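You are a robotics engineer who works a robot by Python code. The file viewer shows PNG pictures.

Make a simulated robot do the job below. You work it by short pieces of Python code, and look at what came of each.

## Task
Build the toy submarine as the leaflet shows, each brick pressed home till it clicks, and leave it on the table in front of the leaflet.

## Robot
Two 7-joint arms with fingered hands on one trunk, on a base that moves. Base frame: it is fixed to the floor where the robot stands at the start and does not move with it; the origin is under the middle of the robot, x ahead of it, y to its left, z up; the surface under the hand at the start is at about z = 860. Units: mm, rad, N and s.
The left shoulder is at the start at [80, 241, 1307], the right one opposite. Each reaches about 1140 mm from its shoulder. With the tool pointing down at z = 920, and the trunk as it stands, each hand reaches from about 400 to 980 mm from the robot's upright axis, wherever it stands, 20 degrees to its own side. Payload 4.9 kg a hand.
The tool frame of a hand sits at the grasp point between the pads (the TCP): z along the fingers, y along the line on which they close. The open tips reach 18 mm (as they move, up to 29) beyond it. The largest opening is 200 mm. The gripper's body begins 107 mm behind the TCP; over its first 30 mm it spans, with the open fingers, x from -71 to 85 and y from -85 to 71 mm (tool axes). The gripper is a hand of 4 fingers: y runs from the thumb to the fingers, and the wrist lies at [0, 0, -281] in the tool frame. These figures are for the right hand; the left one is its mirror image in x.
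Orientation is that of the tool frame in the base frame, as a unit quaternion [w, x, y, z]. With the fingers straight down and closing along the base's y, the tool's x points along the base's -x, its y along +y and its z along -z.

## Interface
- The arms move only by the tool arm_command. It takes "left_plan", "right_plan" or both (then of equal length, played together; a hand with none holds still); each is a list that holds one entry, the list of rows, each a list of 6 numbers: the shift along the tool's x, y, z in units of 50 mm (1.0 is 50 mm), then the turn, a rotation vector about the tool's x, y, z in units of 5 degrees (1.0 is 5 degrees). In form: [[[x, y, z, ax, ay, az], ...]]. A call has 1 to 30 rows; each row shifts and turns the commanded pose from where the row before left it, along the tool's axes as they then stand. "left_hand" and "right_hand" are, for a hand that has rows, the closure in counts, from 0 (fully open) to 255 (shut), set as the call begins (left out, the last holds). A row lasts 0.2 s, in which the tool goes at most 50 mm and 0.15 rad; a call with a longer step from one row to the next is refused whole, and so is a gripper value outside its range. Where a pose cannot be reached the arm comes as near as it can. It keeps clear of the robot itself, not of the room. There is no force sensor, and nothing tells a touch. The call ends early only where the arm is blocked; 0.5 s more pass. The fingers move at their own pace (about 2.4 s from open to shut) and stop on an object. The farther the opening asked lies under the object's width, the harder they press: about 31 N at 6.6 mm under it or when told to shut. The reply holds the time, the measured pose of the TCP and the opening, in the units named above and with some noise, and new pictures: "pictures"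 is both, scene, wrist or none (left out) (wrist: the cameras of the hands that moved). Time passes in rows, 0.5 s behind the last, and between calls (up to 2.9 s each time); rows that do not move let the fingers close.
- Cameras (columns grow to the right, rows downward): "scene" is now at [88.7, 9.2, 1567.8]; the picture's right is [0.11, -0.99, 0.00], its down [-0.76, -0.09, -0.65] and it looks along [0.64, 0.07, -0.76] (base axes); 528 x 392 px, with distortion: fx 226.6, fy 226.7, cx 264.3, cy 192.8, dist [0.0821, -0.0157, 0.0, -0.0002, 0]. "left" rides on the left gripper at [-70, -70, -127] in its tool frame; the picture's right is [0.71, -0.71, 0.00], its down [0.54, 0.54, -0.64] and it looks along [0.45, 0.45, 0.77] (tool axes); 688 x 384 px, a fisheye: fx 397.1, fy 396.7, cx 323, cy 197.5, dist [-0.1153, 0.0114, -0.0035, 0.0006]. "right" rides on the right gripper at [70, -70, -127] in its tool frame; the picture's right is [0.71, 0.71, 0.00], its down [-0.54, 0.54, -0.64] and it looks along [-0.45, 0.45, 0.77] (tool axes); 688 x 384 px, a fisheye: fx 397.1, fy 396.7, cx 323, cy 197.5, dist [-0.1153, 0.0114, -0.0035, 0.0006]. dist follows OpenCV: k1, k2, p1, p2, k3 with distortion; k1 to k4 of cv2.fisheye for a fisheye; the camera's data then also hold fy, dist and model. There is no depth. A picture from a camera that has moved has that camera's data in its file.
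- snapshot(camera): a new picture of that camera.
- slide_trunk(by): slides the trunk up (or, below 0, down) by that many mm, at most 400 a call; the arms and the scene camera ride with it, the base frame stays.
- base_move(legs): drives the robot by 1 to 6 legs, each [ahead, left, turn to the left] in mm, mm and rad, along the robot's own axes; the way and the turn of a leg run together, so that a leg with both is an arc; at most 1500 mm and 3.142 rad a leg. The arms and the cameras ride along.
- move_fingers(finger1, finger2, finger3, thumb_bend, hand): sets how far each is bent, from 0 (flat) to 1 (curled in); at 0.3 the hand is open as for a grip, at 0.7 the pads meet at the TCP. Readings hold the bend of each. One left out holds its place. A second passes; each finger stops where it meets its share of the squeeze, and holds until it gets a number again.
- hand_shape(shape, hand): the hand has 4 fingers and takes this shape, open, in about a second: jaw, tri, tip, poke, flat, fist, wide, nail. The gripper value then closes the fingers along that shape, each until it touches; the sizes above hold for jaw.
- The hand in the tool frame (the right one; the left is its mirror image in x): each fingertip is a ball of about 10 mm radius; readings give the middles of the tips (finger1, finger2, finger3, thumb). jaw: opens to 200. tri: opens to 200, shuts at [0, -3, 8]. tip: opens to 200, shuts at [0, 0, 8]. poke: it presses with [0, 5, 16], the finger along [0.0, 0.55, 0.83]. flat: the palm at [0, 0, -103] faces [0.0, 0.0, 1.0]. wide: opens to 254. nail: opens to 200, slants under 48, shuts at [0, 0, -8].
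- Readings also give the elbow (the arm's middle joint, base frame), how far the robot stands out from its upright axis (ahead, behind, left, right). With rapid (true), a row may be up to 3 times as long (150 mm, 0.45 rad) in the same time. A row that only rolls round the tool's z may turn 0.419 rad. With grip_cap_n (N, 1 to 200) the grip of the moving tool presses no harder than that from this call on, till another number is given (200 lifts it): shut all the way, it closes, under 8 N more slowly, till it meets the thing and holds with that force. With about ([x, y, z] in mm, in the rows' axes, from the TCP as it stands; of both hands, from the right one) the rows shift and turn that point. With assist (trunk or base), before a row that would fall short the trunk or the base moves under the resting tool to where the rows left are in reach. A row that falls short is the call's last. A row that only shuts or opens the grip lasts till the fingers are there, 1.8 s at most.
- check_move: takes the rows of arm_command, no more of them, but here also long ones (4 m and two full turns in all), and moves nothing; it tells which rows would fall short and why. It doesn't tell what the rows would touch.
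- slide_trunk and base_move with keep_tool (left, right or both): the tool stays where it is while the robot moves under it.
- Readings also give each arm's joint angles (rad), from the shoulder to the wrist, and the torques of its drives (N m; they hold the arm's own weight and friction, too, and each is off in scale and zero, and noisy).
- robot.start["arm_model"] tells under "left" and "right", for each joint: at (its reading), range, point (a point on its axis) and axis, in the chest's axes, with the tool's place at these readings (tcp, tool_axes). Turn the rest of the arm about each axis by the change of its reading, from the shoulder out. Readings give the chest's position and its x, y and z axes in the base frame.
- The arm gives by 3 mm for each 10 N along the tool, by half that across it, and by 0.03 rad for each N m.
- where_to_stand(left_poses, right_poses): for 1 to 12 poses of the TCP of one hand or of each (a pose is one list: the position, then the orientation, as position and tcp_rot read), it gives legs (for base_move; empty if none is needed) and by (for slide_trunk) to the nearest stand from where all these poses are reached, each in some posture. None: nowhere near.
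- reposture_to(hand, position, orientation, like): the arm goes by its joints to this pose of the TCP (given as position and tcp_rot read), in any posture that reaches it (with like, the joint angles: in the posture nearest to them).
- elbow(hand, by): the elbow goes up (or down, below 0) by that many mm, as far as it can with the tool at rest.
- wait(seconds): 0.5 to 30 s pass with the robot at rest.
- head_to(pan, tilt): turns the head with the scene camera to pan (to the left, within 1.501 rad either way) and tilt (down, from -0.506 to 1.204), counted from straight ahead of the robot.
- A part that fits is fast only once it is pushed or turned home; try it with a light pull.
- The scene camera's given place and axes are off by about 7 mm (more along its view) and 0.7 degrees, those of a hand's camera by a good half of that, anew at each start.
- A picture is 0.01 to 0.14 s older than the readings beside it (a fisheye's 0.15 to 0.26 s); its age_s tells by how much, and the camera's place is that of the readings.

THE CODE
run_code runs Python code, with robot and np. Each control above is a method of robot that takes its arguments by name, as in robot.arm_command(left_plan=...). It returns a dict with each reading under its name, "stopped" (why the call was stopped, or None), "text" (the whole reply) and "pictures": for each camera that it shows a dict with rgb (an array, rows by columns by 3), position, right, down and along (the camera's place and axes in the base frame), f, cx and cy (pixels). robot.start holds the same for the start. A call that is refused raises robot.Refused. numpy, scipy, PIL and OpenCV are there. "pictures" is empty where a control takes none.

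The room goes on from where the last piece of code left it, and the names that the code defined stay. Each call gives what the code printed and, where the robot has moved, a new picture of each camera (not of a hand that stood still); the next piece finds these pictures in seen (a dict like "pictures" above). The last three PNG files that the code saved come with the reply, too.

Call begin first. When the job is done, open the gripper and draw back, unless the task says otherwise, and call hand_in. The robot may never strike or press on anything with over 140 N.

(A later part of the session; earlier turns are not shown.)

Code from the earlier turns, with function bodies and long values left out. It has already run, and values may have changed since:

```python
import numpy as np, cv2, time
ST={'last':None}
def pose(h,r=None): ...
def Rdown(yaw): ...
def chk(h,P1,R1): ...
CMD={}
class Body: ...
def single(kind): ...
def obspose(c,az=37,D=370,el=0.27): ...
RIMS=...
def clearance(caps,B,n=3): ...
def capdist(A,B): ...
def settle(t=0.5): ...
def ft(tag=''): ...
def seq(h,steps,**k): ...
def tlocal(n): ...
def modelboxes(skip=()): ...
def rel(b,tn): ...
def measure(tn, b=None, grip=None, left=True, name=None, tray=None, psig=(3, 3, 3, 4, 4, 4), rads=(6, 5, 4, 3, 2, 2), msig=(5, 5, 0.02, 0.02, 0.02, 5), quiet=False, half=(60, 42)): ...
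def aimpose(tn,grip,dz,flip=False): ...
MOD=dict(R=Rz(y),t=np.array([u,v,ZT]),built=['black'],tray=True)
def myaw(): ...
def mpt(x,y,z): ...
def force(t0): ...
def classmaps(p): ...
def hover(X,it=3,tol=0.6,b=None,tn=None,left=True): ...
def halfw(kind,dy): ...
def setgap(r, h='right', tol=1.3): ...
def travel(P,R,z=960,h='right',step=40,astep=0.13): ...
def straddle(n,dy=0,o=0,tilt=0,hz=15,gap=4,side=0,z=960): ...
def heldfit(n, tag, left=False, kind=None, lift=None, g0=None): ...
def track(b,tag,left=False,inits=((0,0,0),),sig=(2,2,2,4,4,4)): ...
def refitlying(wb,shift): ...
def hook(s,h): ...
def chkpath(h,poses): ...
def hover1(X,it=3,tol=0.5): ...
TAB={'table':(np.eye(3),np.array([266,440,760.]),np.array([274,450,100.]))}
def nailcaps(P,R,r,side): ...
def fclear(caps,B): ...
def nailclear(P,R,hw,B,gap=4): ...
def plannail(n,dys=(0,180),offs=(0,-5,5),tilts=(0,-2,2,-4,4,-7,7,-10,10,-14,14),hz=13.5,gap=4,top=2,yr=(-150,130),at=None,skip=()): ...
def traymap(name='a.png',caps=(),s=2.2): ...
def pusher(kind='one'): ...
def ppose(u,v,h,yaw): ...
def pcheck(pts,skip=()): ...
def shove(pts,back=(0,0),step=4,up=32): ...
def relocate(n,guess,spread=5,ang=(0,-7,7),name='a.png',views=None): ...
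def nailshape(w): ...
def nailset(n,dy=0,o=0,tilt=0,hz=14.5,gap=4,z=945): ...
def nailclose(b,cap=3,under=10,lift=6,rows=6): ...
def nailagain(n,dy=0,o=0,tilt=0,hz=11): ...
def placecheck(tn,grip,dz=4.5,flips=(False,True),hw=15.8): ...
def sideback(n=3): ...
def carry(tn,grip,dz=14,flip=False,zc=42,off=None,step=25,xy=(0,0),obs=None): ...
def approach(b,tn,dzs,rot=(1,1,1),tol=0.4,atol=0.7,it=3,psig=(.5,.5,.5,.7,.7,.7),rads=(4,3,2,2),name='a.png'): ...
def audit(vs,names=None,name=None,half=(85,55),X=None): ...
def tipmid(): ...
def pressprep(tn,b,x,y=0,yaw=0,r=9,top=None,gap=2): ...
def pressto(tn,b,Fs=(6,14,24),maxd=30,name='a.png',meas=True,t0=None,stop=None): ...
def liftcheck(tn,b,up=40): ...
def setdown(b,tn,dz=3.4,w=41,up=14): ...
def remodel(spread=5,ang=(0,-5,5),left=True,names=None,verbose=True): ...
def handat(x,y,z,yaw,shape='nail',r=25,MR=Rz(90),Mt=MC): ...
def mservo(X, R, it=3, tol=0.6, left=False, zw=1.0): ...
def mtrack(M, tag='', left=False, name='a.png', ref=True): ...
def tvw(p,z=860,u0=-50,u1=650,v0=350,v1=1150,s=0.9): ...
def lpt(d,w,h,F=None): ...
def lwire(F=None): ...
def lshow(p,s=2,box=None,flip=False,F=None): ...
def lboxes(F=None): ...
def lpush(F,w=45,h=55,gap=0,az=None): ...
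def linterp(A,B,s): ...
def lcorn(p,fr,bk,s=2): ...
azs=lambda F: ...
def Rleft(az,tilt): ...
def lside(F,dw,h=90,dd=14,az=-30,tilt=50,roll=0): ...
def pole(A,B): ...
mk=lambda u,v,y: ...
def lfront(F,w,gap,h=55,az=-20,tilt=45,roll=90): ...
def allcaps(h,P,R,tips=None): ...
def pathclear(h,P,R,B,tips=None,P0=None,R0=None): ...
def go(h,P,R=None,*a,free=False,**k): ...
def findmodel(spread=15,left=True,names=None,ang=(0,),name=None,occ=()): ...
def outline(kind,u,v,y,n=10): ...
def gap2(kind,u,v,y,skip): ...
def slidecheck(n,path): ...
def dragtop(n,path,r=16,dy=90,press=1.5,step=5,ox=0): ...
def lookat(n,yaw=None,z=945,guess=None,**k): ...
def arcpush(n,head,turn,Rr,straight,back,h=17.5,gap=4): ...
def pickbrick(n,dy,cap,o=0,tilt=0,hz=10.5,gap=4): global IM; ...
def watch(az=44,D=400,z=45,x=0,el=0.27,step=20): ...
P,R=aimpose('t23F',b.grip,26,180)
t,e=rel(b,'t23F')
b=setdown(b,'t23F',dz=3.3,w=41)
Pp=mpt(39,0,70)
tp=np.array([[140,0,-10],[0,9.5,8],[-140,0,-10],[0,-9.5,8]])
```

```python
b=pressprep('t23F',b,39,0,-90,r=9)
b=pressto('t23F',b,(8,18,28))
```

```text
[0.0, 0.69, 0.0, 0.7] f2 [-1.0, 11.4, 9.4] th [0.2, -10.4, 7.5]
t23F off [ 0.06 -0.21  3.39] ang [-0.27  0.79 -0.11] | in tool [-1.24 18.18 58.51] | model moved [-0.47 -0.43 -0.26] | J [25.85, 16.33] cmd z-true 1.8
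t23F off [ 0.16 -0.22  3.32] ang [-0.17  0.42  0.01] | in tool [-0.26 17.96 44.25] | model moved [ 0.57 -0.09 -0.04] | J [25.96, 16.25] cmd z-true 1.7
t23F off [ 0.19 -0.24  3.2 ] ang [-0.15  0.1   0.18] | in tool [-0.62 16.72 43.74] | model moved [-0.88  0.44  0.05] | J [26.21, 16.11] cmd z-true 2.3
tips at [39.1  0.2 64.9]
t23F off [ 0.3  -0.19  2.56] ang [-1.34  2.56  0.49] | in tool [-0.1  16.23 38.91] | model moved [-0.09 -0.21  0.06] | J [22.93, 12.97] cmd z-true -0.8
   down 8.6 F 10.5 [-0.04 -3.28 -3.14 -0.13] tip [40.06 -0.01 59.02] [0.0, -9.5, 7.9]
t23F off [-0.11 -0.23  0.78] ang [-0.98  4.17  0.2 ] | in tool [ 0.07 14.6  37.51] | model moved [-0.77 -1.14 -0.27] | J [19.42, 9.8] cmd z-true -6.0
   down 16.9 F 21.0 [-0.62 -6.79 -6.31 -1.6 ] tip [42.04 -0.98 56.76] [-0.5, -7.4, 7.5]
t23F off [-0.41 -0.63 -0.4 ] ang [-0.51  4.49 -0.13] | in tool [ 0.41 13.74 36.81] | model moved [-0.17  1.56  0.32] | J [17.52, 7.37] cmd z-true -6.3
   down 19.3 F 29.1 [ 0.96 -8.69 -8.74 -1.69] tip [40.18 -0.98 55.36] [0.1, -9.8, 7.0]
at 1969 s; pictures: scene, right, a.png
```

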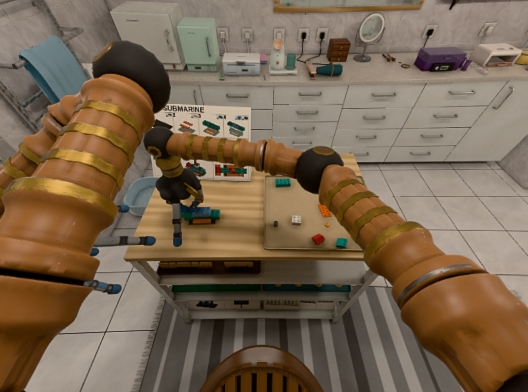

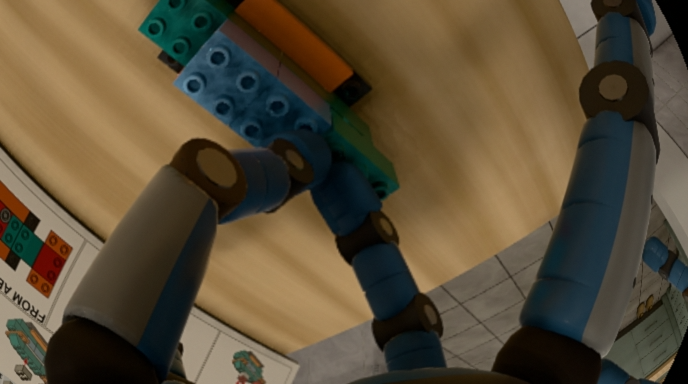

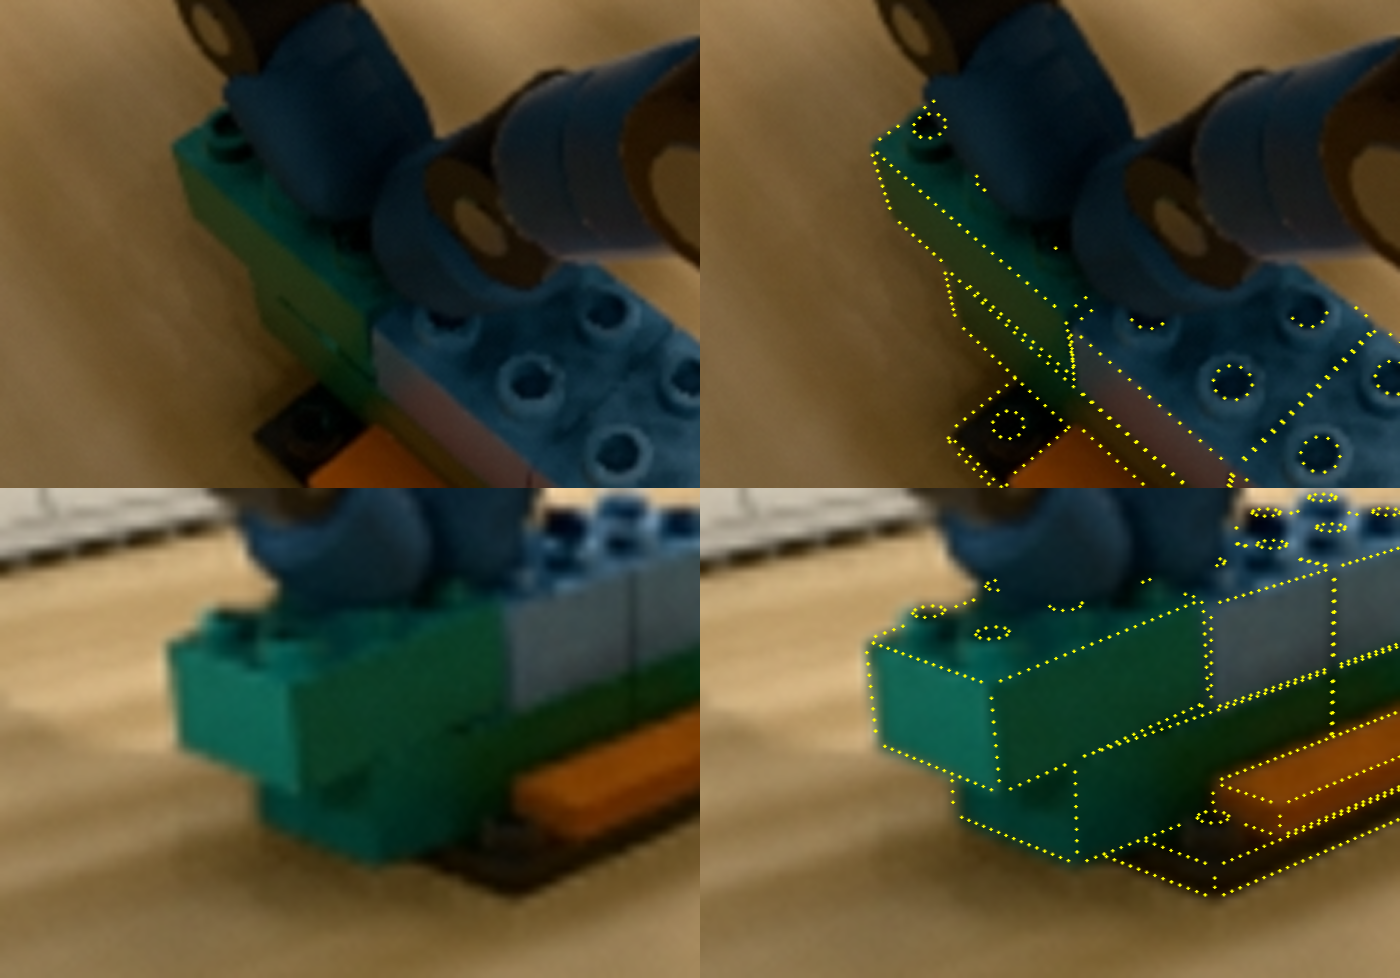

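```python
def easeoff(tn,b,up=40,name='a.png',watch=False):
    for i in range(14):
        F=force(ST['t0'])
        if F<1.5: break
        seq('right',[[0,0,float(np.clip(F/6,1.5,3))]])
        if watch: measure(None)
    seq('right',[[0,0,2],[0,0,3],[0,0,5]]); seq('right',[[0,0,10],[0,0,up-20]]); settle()
    return measure(tn,b=b,quiet=True,psig=(.5,.5,1.5,3,3,1),rads=(5,4,3,2,2),name=name,half=(70,48))
b=easeoff('t23F',b,watch=True)
```

```text
model moved [ 1.26 -1.21  0.24] hand [155.61 701.03 923.78]
model moved [ 0.72 -1.64 -0.51] hand [156.32 701.62 925.19]
model moved [ 0.74  0.36 -0.13] hand [156.84 701.35 926.65]
model moved [ 0.4  -0.28  1.78] hand [156.21 701.11 926.28]
model moved [-1.37  0.36  1.12] hand [154.16 700.97 926.21]
model moved [-1.6  -2.46 -1.76] hand [154.35 700.43 927.2 ]
t23F off [ 4.31 -0.75  0.09] ang [-1.58  4.7  -0.55] | in tool [-0.15 16.19 81.89] | model moved [ 1.45  0.27 -0.08] | J [25.79, 16.17] cmd z-true 0.8
at 1978 s; pictures: scene, right, a.png
```

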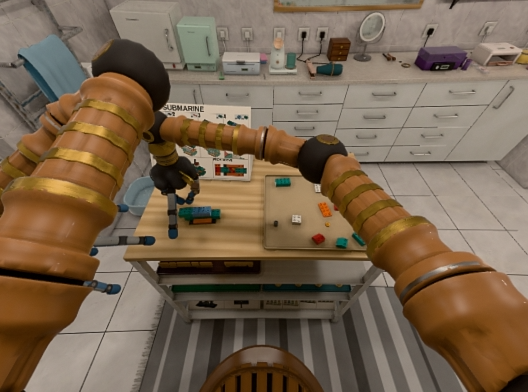

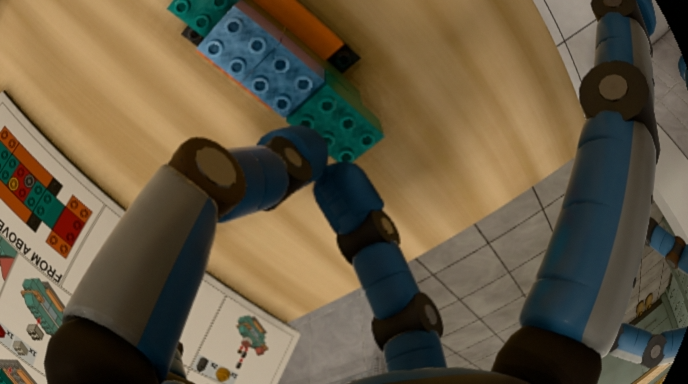

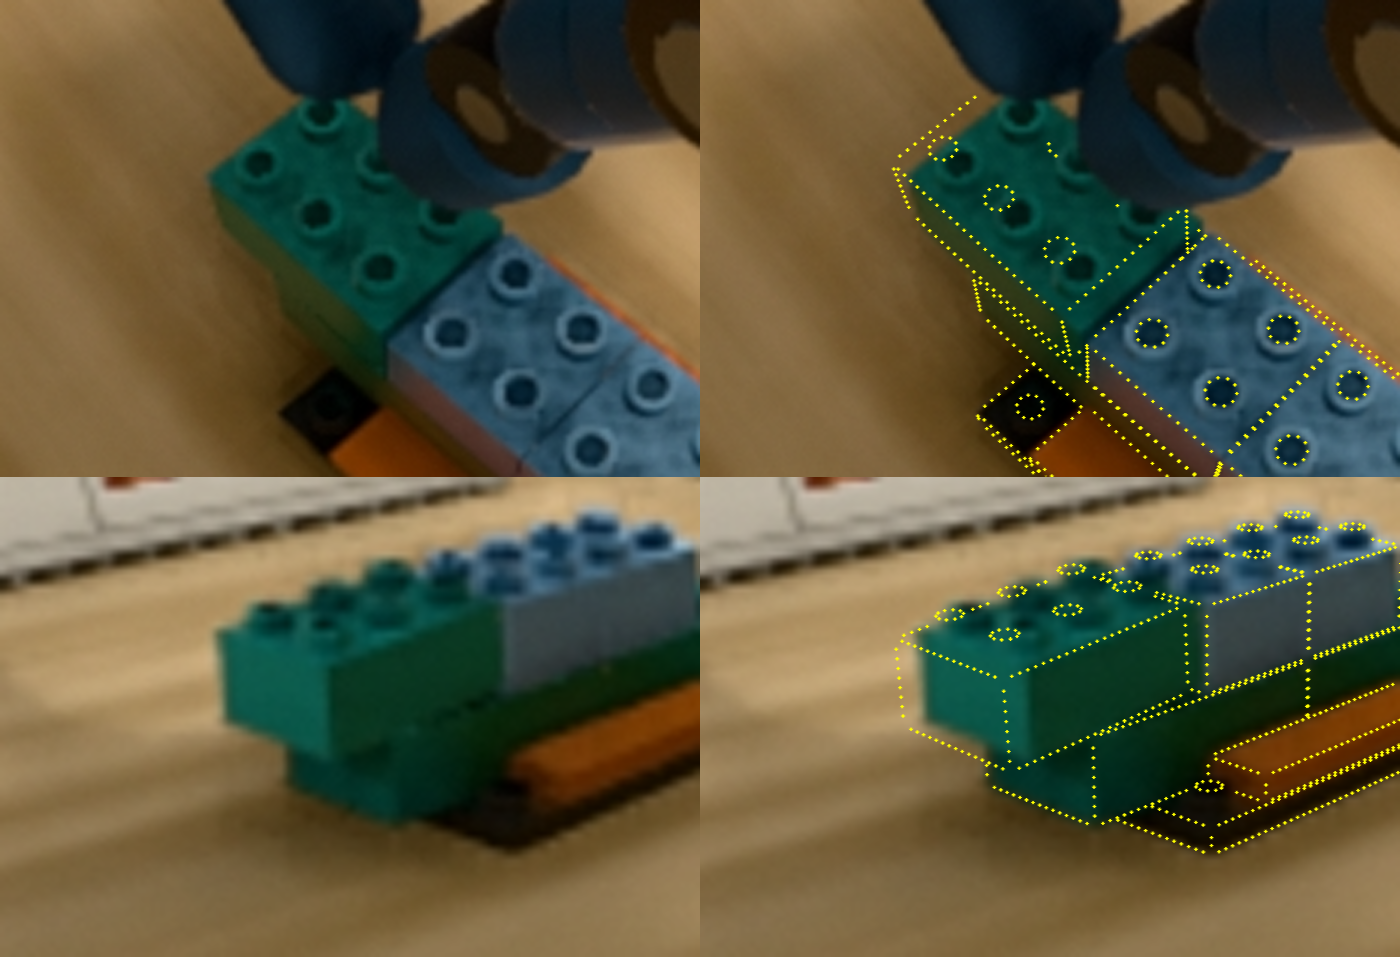

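```python
def seat(tn,dz=1.0,name='a.png',left=True,half=(60,42)):
    k,Rl,tl=tlocal(tn); b=Body(single(k),MOD['R']@Rl,mpt(*(tl+[0,0,dz])),(1,1,2,3,3,1),tn)
    return measure(tn,b=b,quiet=True,psig=(.7,.7,2,3,3,1),rads=(5,4,3,2,2),name=name,half=half,left=left)
b=seat('t23F')
```

```text
t23F off [-0.23 -0.16  0.29] ang [-0.33  3.08  0.02] | in tool [ 0.46 11.64 81.59] | model moved [-0.47 -0.01  0.02] | J [25.79, 16.17] cmd z-true 0.9
at 1978 s; pictures: a.png
```

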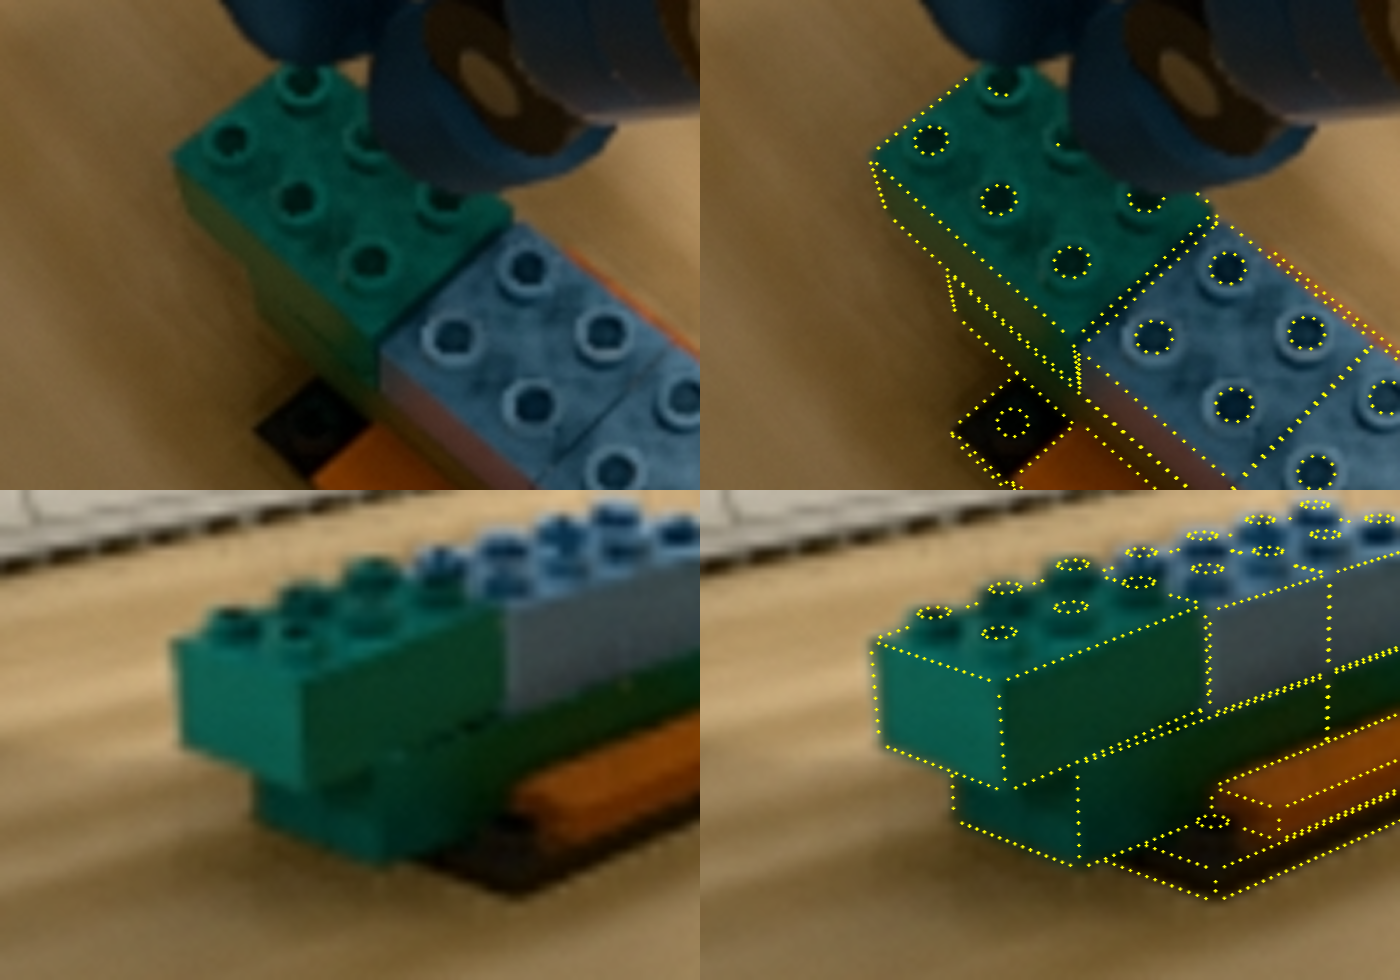

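```python
b=hover((28,0,49.25+1.3+9.3+3),b=b,tn='t23F')
b=pressto('t23F',b,(8,16,24))
```

```text
t23F off [-0.3  -0.38  0.31] ang [-0.58  3.3   0.02] | in tool [ 1.54 27.5  43.69] | model moved [ 0.07 -1.24  0.07] | J [25.56, 16.2] cmd z-true 2.4
t23F off [-0.27 -0.32  0.34] ang [-0.5   3.3   0.12] | in tool [ 1.09 27.36 45.28] | model moved [-0.43  0.93 -0.03] | J [25.59, 16.36] cmd z-true 1.9
tips at [28.03 -0.43 62.92]
t23F off [-0.32 -0.41  0.35] ang [-0.54  3.36  0.03] | in tool [ 0.65 30.12 39.36] | model moved [ 0.91  2.9  -0.17] | J [24.27, 15.1] cmd z-true -0.3
   down 8.1 F 4.2 [-0.9  -1.32 -1.26 -0.07] tip [26.19 -0.6  57.84] [0.8, -9.2, 7.9]
t23F off [-0.26 -0.2   0.51] ang [-0.18  2.15  0.22] | in tool [ 1.02 30.12 37.66] | model moved [-0.63 -1.55 -0.4 ] | J [20.95, 11.44] cmd z-true -4.4
   down 13.8 F 16.4 [-1.43 -4.64 -4.92 -1.1 ] tip [25.68 -1.26 56.78] [0.3, -8.5, 7.5]
t23F off [-0.09 -0.23  0.59] ang [-0.34  2.08  0.24] | in tool [ 0.77 29.51 37.66] | model moved [-0.15 -0.53  0.15] | J [18.23, 9.17] cmd z-true -7.0
   down 16.3 F 24.0 [-1.92 -7.36 -7.19 -1.14] tip [26.58 -0.82 56.29] [-0.1, -8.1, 8.9]
at 1989 s; pictures: scene, right, a.png
```

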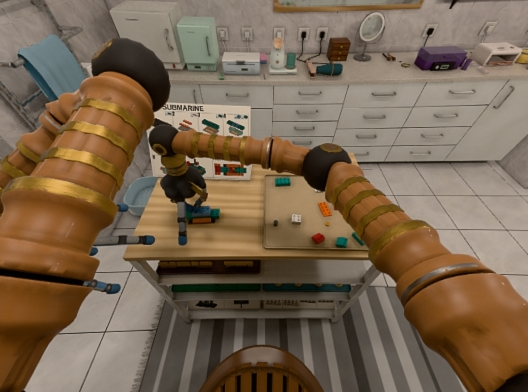

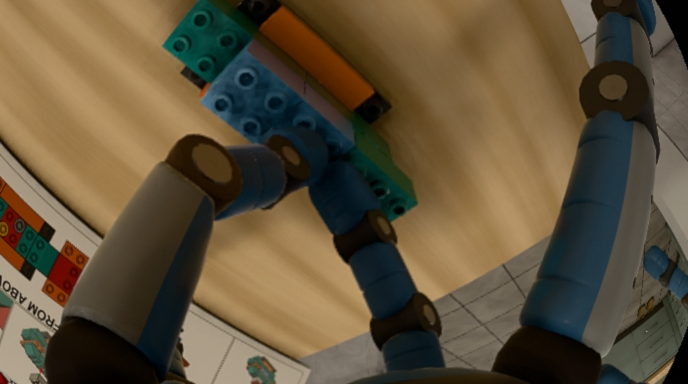

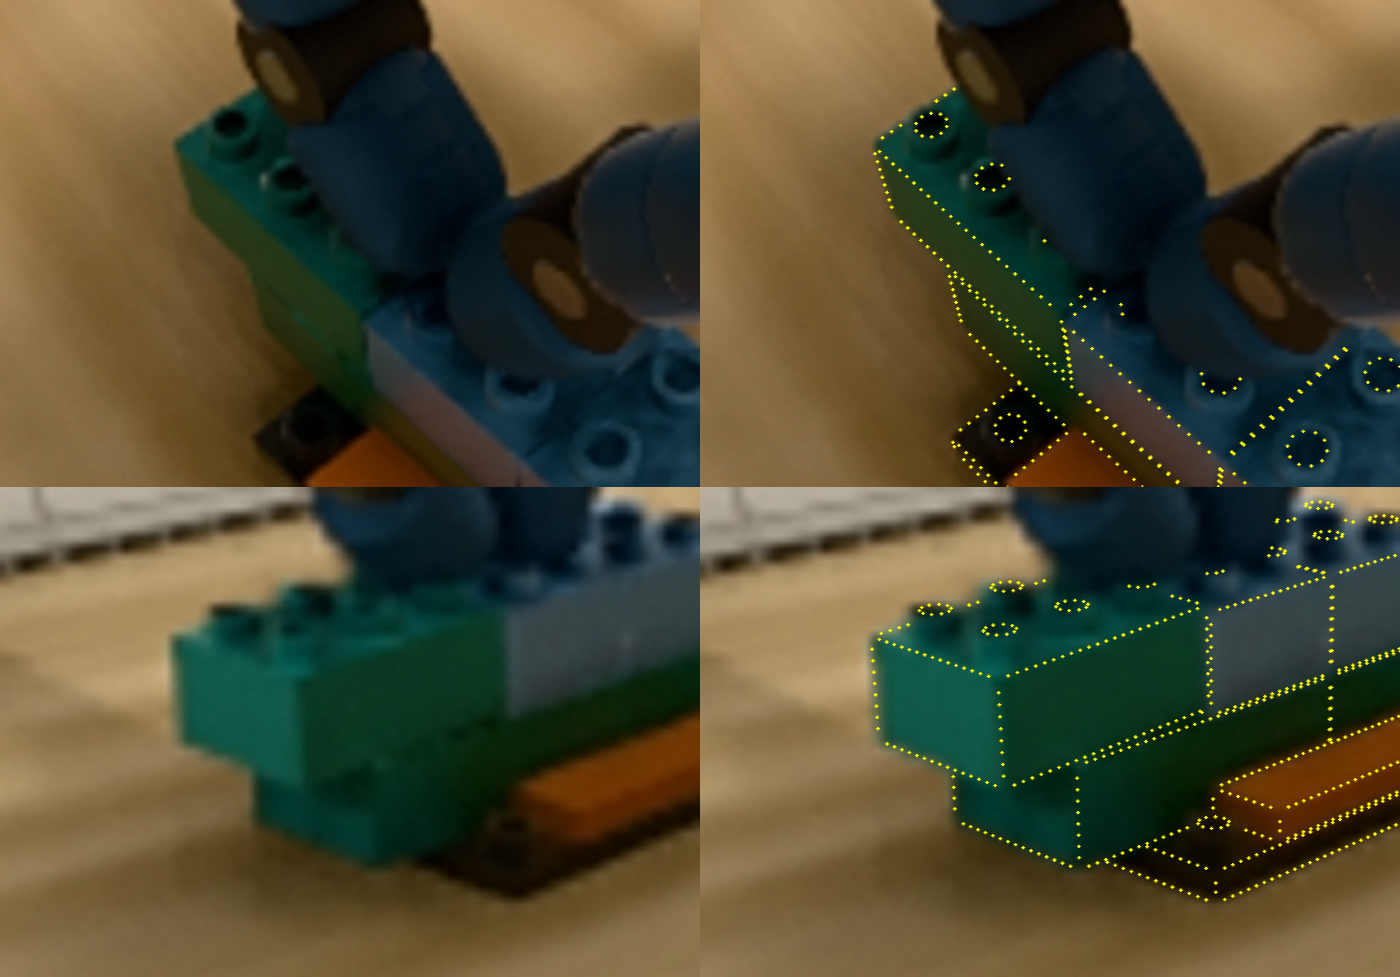

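```python
b=pressto('t23F',b,(33,42),t0=ST['t0'])
```

```text
t23F off [ 0.04 -0.2   0.13] ang [-0.63  0.23  0.22] | in tool [ 0.86 29.1  36.64] | model moved [ 0.48 -0.19  0.2 ] | J [15.08, 6.21] cmd z-true -9.5
   down 4.1 F 33.8 [ -2.4  -10.51 -10.15  -0.86] tip [27.94 -0.86 54.83] [0.1, -7.8, 8.1]
t23F off [ 0.14 -0.17 -0.09] ang [-0.36 -0.22  0.3 ] | in tool [ 0.98 32.12 37.35] | model moved [ 0.67  1.05 -0.1 ] | J [12.51, 4.45] cmd z-true -12.4
   down 6.6 F 39.7 [ -3.05 -13.08 -11.91  -1.42] tip [26.88 -1.09 54.69] [-0.5, -3.6, 8.2]
at 1992 s; pictures: scene, a.png
```

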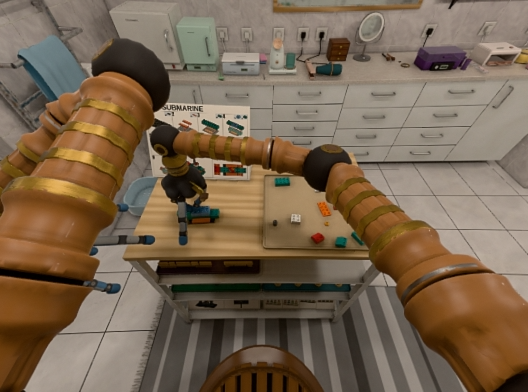

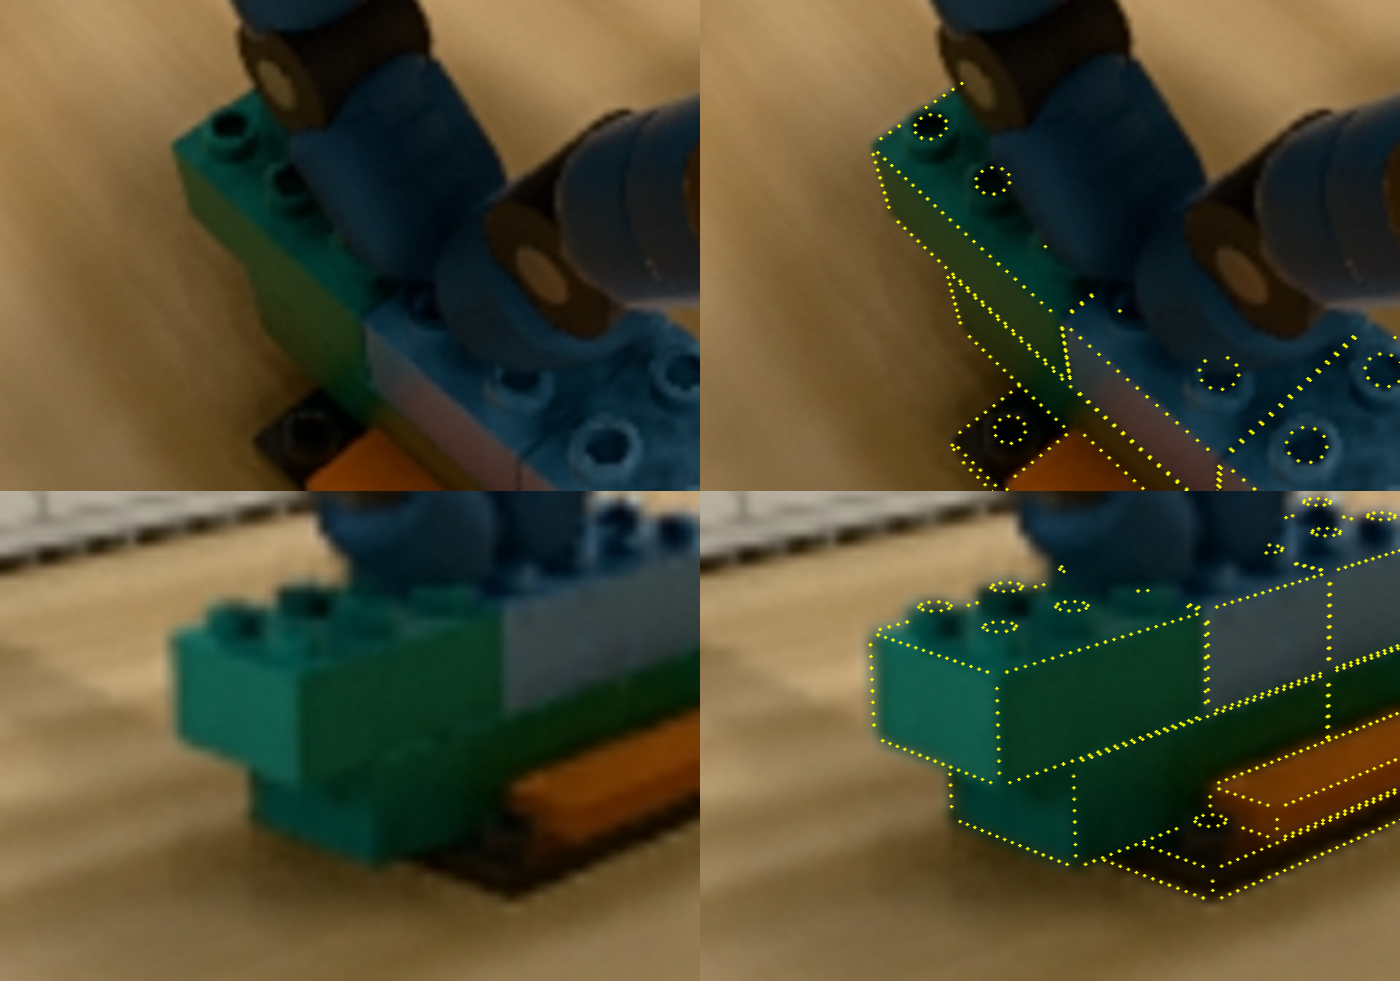

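```python
b=easeoff('t23F',b,name=None); vs=findmodel(spread=8); b=seat('t23F',0.3)
MOD['built'].append('t23F'); print(MOD['t'],myaw())
```

```text
t23F off [ 0.14  0.   -0.01] ang [-0.33 -0.3   0.28] | in tool [-0.41 31.24 83.07] | model moved [-1.09  0.71  0.11] | J [25.42, 16.54] cmd z-true 0.4
model scores [90, 66, 53, 49] final 94 moved [-0.16  0.04] at [156.73 658.97 860.76] yaw 93.5
t23F off [ 0.06 -0.03  0.06] ang [-0.3  -0.06  0.14] | in tool [-0.35 31.16 83.02] | model moved [ 0.03 -0.04 -0.  ] | J [25.42, 16.54] cmd z-true 0.4
[156.75 658.94 860.8 ] 93.49057874342279
at 2000 s; pictures: scene, right, a.png
```

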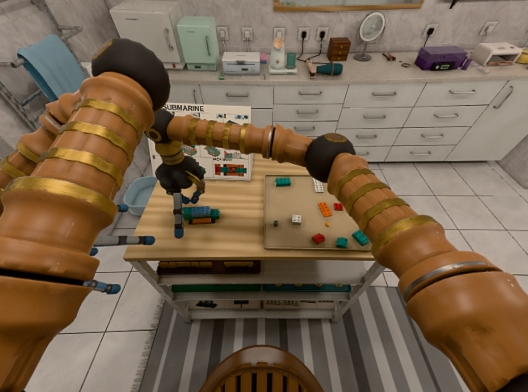

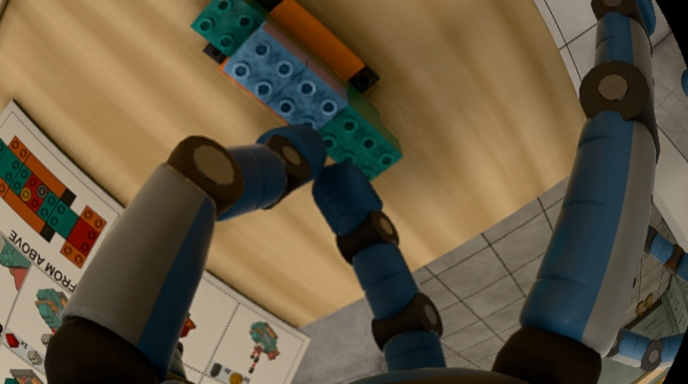

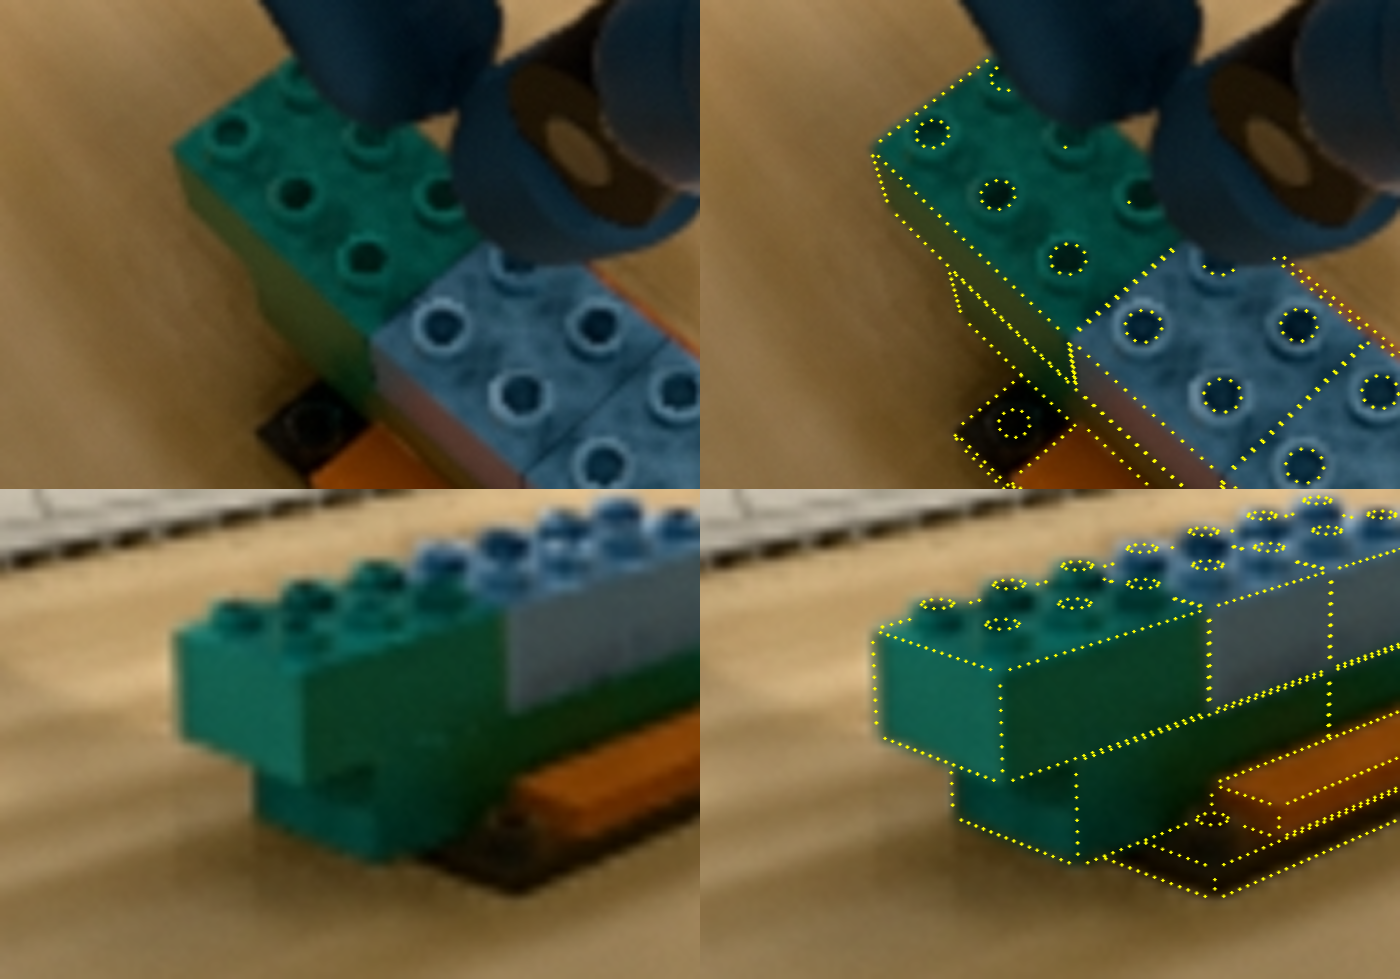

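```python
for at in ([70,82,30],[75,80,30],[70,82,20],[80,85,30]):
    print(at,gap2('b23',*at,['t23A'])); plannail('t23A',dys=(0,),hz=11,at=at,offs=(0,),tilts=(-4,-6,-8),top=2)
```

```text
[70, 82, 30] (23.5, 'rimN')
t23A (1.4, 0, 30, 0, -8, [(33.2, 'rimN'), (2.2, 'tslA'), (2.6, 'rplate'), (21.5, 'rimR')], (18.9, 13.4))
t23A (-2.6, 0, 30, 0, -6, [(34.2, 'rimN'), (1.8, 'tslA'), (-2.0, 'rplate'), (21.8, 'rimR')], (20.7, 8.8))
[75, 80, 30] (24.3, 'greyB')
t23A (1.3, 0, 30, 0, -8, [(28.5, 'rimN'), (2.1, 'tslA'), (2.6, 'rplate'), (19.9, 'rimR')], (14.3, 13.4))
t23A (-2.6, 0, 30, 0, -6, [(29.5, 'rimN'), (1.6, 'tslA'), (-2.0, 'rplate'), (20.2, 'rimR')], (16.1, 8.8))
[70, 82, 20] (24.1, 'rimN')
t23A (-5.9, 0, 20, 0, -6, [(42.2, 'rimN'), (-5.3, 'tslA'), (-2.0, 'rplate'), (18.2, 'rimR')], (28.7, 8.8))
t23A (-5.9, 0, 20, 0, -8, [(41.2, 'rimN'), (-5.1, 'tslA'), (2.6, 'rplate'), (18.1, 'rimR')], (26.7, 13.4))
[80, 85, 30] (31.0, 'greyB')
t23A (-4.5, 0, 30, 0, -6, [(25.0, 'rimN'), (-3.9, 'tslA'), (-2.0, 'rplate'), (24.4, 'rimR')], (11.5, 8.8))
t23A (-4.5, 0, 30, 0, -8, [(23.8, 'rimN'), (-3.7, 'tslA'), (2.6, 'rplate'), (24.1, 'rimR')], (9.6, 13.4))
at 2000 s; pictures: none, as the robot has not moved
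```

```python
for at in ([75,70,30],[80,66,35],[85,70,45],[88,70,60],[90,72,80]):
    print(at,gap2('b23',*at,['t23A'])); plannail('t23A',dys=(0,),hz=11,at=at,offs=(0,),tilts=(-4,-6,-8,-9),top=1)
```

```text
[75, 70, 30] (15.7, 'greyB')
t23A (3.1, 0, 30, 0, -9, [(27.8, 'rimN'), (11.1, 'tslA'), (4.9, 'rplate'), (11.5, 'rimR')], (13.4, 15.7))
[80, 66, 35] (18.3, 'greyB')
t23A (3.1, 0, 35, 0, -9, [(17.8, 'rimN'), (17.3, 'tslA'), (4.9, 'rplate'), (10.3, 'rimR')], (3.3, 15.7))
[85, 70, 45] (26.0, 'greyB')
t23A (2.0, 0, 45, 0, -6, [(8.0, 'rimN'), (18.3, 'rimN'), (2.6, 'orA'), (19.5, 'rimR')], (0.3, 8.8))
[88, 70, 60] (26.7, 'greyB')
t23A (3.1, 0, 60, 0, -9, [(19.5, 'rimR'), (13.3, 'rimN'), (5.2, 'orA'), (9.5, 'orB')], (16.2, 15.7))
[90, 72, 80] (26.2, 'greyB')
t23A (0.5, 0, 80, 0, -8, [(30.4, 'rimR'), (10.1, 'rimN'), (2.6, 'yellow'), (1.3, 'orB')], (27.9, 13.4))
at 2000 s; pictures: none, as the robot has not moved
```

```python
go('right',CMD['right'][0]+[0,0,20],quiet=True); go('right',[120,300,975],quiet=True)
dragtop('t23A',[(76,70,31)],r=9,dy=-90,press=2)
plannail('t23A',dys=(0,),hz=10.5,offs=(0,),tilts=(-6,-8,-9,-10,-11),top=3)
```

```text
servo 2 true-P [0.45 0.4  0.35] [1.07, 16.84, 15.48, 2.67] misfit {}
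down 10 F 3.9 true-P [-0.03  0.41 -0.22]
  at (76, 70, 31) true-P [1.3  1.95 0.74]
t23A score 90 [76.37 70.07 22.84] misfit {}
t23A (3.1, 0, 23, 0, -9, [(32.5, 'rimN'), (5.6, 'tslA'), (4.4, 'rplate'), (8.8, 'rimR')], (18.0, 15.2))
t23A (3.0, 0, 23, 0, -10, [(32.1, 'rimN'), (5.7, 'tslA'), (6.7, 'rplate'), (8.7, 'rimR')], (17.0, 17.5))
t23A (2.9, 0, 23, 0, -11, [(31.6, 'rimN'), (5.8, 'tslA'), (9.0, 'rplate'), (8.6, 'rimR')], (16.0, 19.8))
at 2018 s; pictures: scene, right, a.png
```

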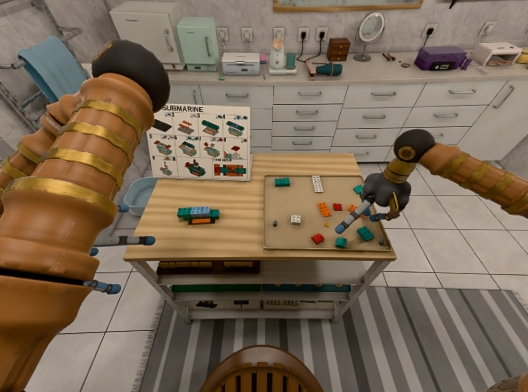

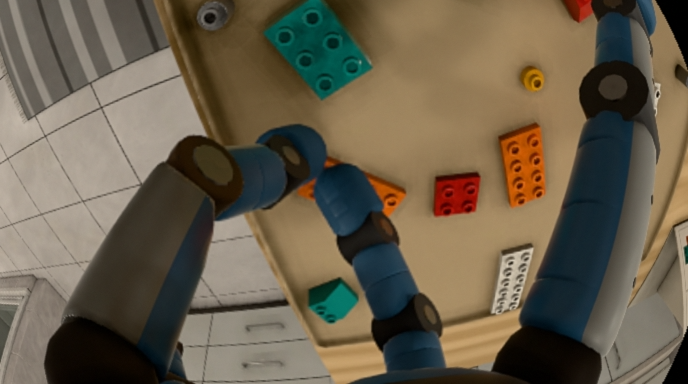

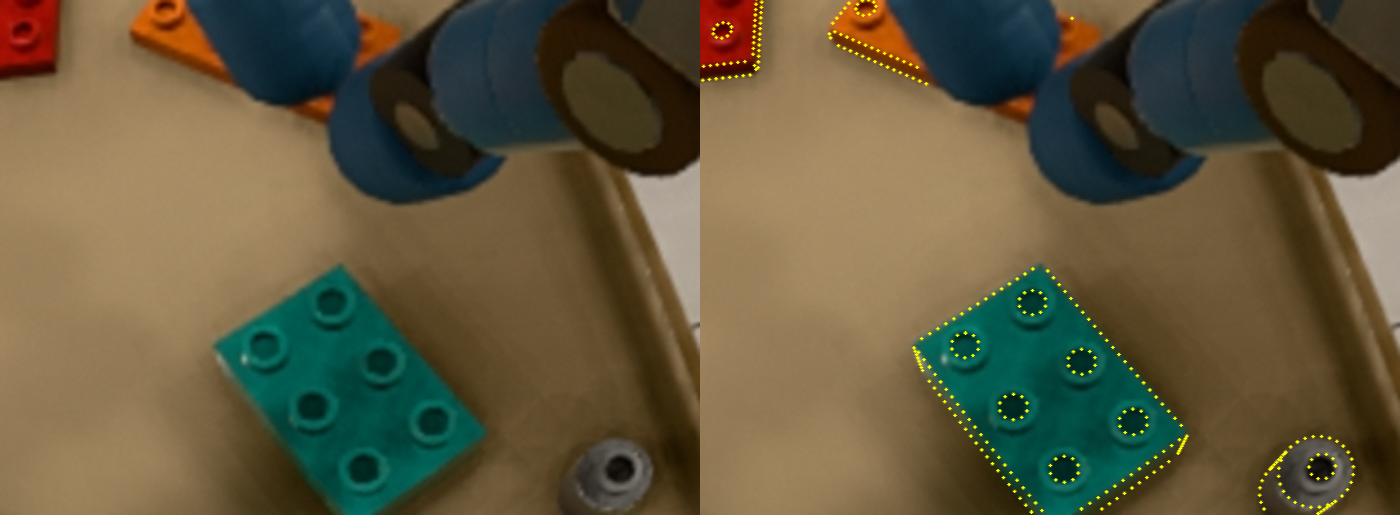

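```python
b=pickbrick('t23A',0,4.2,tilt=-10,hz=13)
placecheck('t23R',b.grip,flips=(0,180))
```

```text
fit {('r0', 't23A'): (153, 0.21), ('r0', 'tray'): (749, 0.28)}
t23A at [ 76.5   69.88 865.5 ] [-0.   -0.   22.99] moved [ 0.14 -0.19  0.14] | hand -cmd [-1.31  2.74 -2.11] dp [-1.04 -1.07 -0.04  0.02  0.13  0.16]
servo 1 true-P [-0.19  1.6   0.14] [1.22, 17.47, 15.65, 2.74] misfit {}
servo 1 true-P [ 0.18 -0.02 -0.23] [0.88, 17.34, 15.95, 3.1] misfit {}
open t 2034.2 sc 79 z -0.1 in tool [ 2.31 -0.37  4.63] rot 0 tips [28.6 -8.3] [-29.8  -7.7] ball h 12.7 J [17.34, 15.95]
pinch t 2036.2 sc 68 z 0.1 in tool [2.24 0.45 4.65] rot [-0.68 -0.1  -0.02] tips [24.5 -7.6] [-22.3  -8. ] ball h 12.8 J [16.99, 15.78]
 2036.2 nail 27.6 [0.19, 0.7, 0.19, 0.6] [[125.9, -0.3, 1.3], [-0.7, 24.5, -7.6], [-126.3, -0.1, 1.2], [0.3, -22.3, -8.0]]
up t 2036.9 sc 62 z 5.0 in tool [2.3  0.41 4.63] rot [-0.71 -0.05  0.05] tips [24.5 -7.6] [-22.3  -8. ] ball h 17.7 J [17.07, 15.68]
wait t 2038.1 sc 69 z 10.4 in tool [2.33 0.43 4.61] rot [-0.79  0.01 -0.09] tips [24.5 -7.6] [-22.3  -8. ] ball h 23.1 J [17.11, 15.76]
wait2 t 2039.6 sc 69 z 10.3 in tool [2.31 0.47 4.64] rot [-0.83 -0.01 -0.06] tips [24.5 -7.6] [-22.3  -8. ] ball h 23.0 J [17.11, 15.69]
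t23R 0 [ -0.79 -10.22  93.68] [[(1.7, 'table'), (4.6, 'MhullR'), (-4.1, 'Mt23F'), (5.5, 'MhullR')], [(10.4, 'table'), (8.0, 'MhullR'), (10.1, 'Mt23F'), (9.0, 'MhullR')]]
t23R 180 [ -0.79 -10.22 -86.33] [[(-21.5, 'Mt23F'), (4.6, 'MhullR'), (45.9, 'table'), (5.5, 'MhullR')], [(-19.7, 'Mt23F'), (8.0, 'MhullR'), (57.4, 'rimL'), (9.0, 'MhullR')]]
at 2040 s; pictures: scene, right, b.png
```

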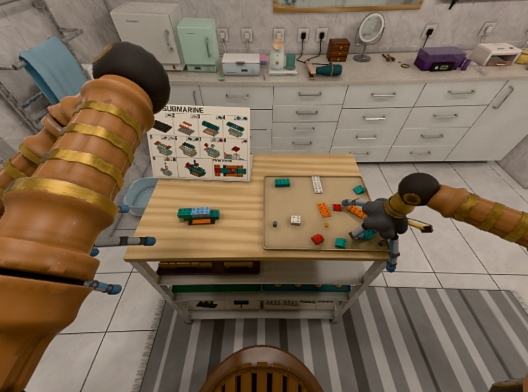

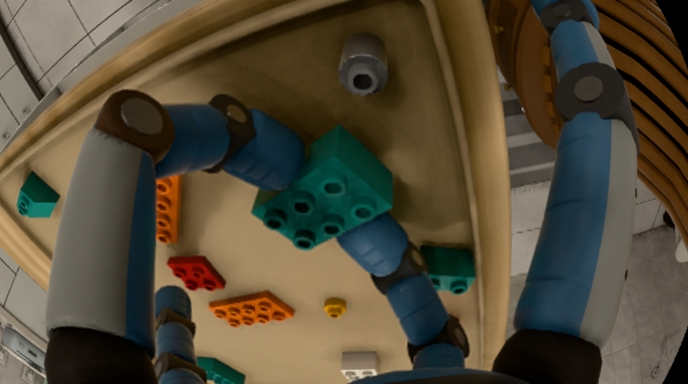

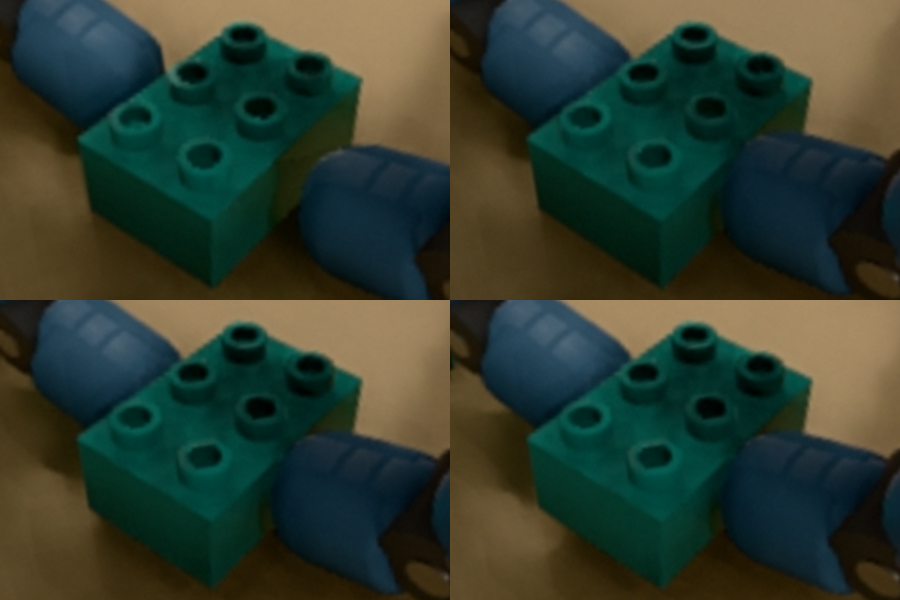

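```python
g0=b.grip[0].copy(); sideback(4); b=track(b,'sideback'); assert abs(b.grip[0][2]-g0[2])<1
def sideclear(tn,grip,flip,dz=3.3):
    P,R=aimpose(tn,grip,dz,flip); t=np.array(ST['last']['right_fingertips']); B={**modelboxes(),**TAB,**RIMS}
    print('side clearance',[fclear(nailcaps(P,R,25,(abs(t[i,0]),t[i,2])),B)[i] for i in (0,2)])
sideclear('t23R',b.grip,0)
ST['off']=np.array([0,-4.,0]); go('right',CMD['right'][0]+[0,0,55],quiet=True,step=15)
watch(44,385,x=-10)
b=carry('t23R',b.grip,dz=27,flip=0,zc=80,xy=(-4,0))
```

```text
2047.2 fingers 127.3 [0.0, 0.7, 0.05, 0.6] [[140.1, -0.3, -9.3], [-0.7, 24.5, -7.6], [-140.1, 0.2, -9.7], [0.3, -22.3, -8.0]]
sideback t 2047.2 sc 70 z 10.3 in tool [2.29 0.54 4.75] rot [-0.58 -0.02 -0.14] tips [24.5 -7.6] [-22.3  -8. ] ball h 23.1 J [16.78, 15.77]
side clearance [(8.6, 'table'), (8.7, 'Mt23F')]
left err [-0.79  0.39  2.41] [(37.4, 'table', 'th')]
t23R off [-1.78  3.35 27.1 ] ang [-0.74 -0.06  0.12] | in tool [2.33 0.22 4.52] | model moved [ 0.91 -0.36  0.04] | J [23.3, 17.78] cmd z-true 0.1
at 2058 s; pictures: scene, right, left, a.png
```

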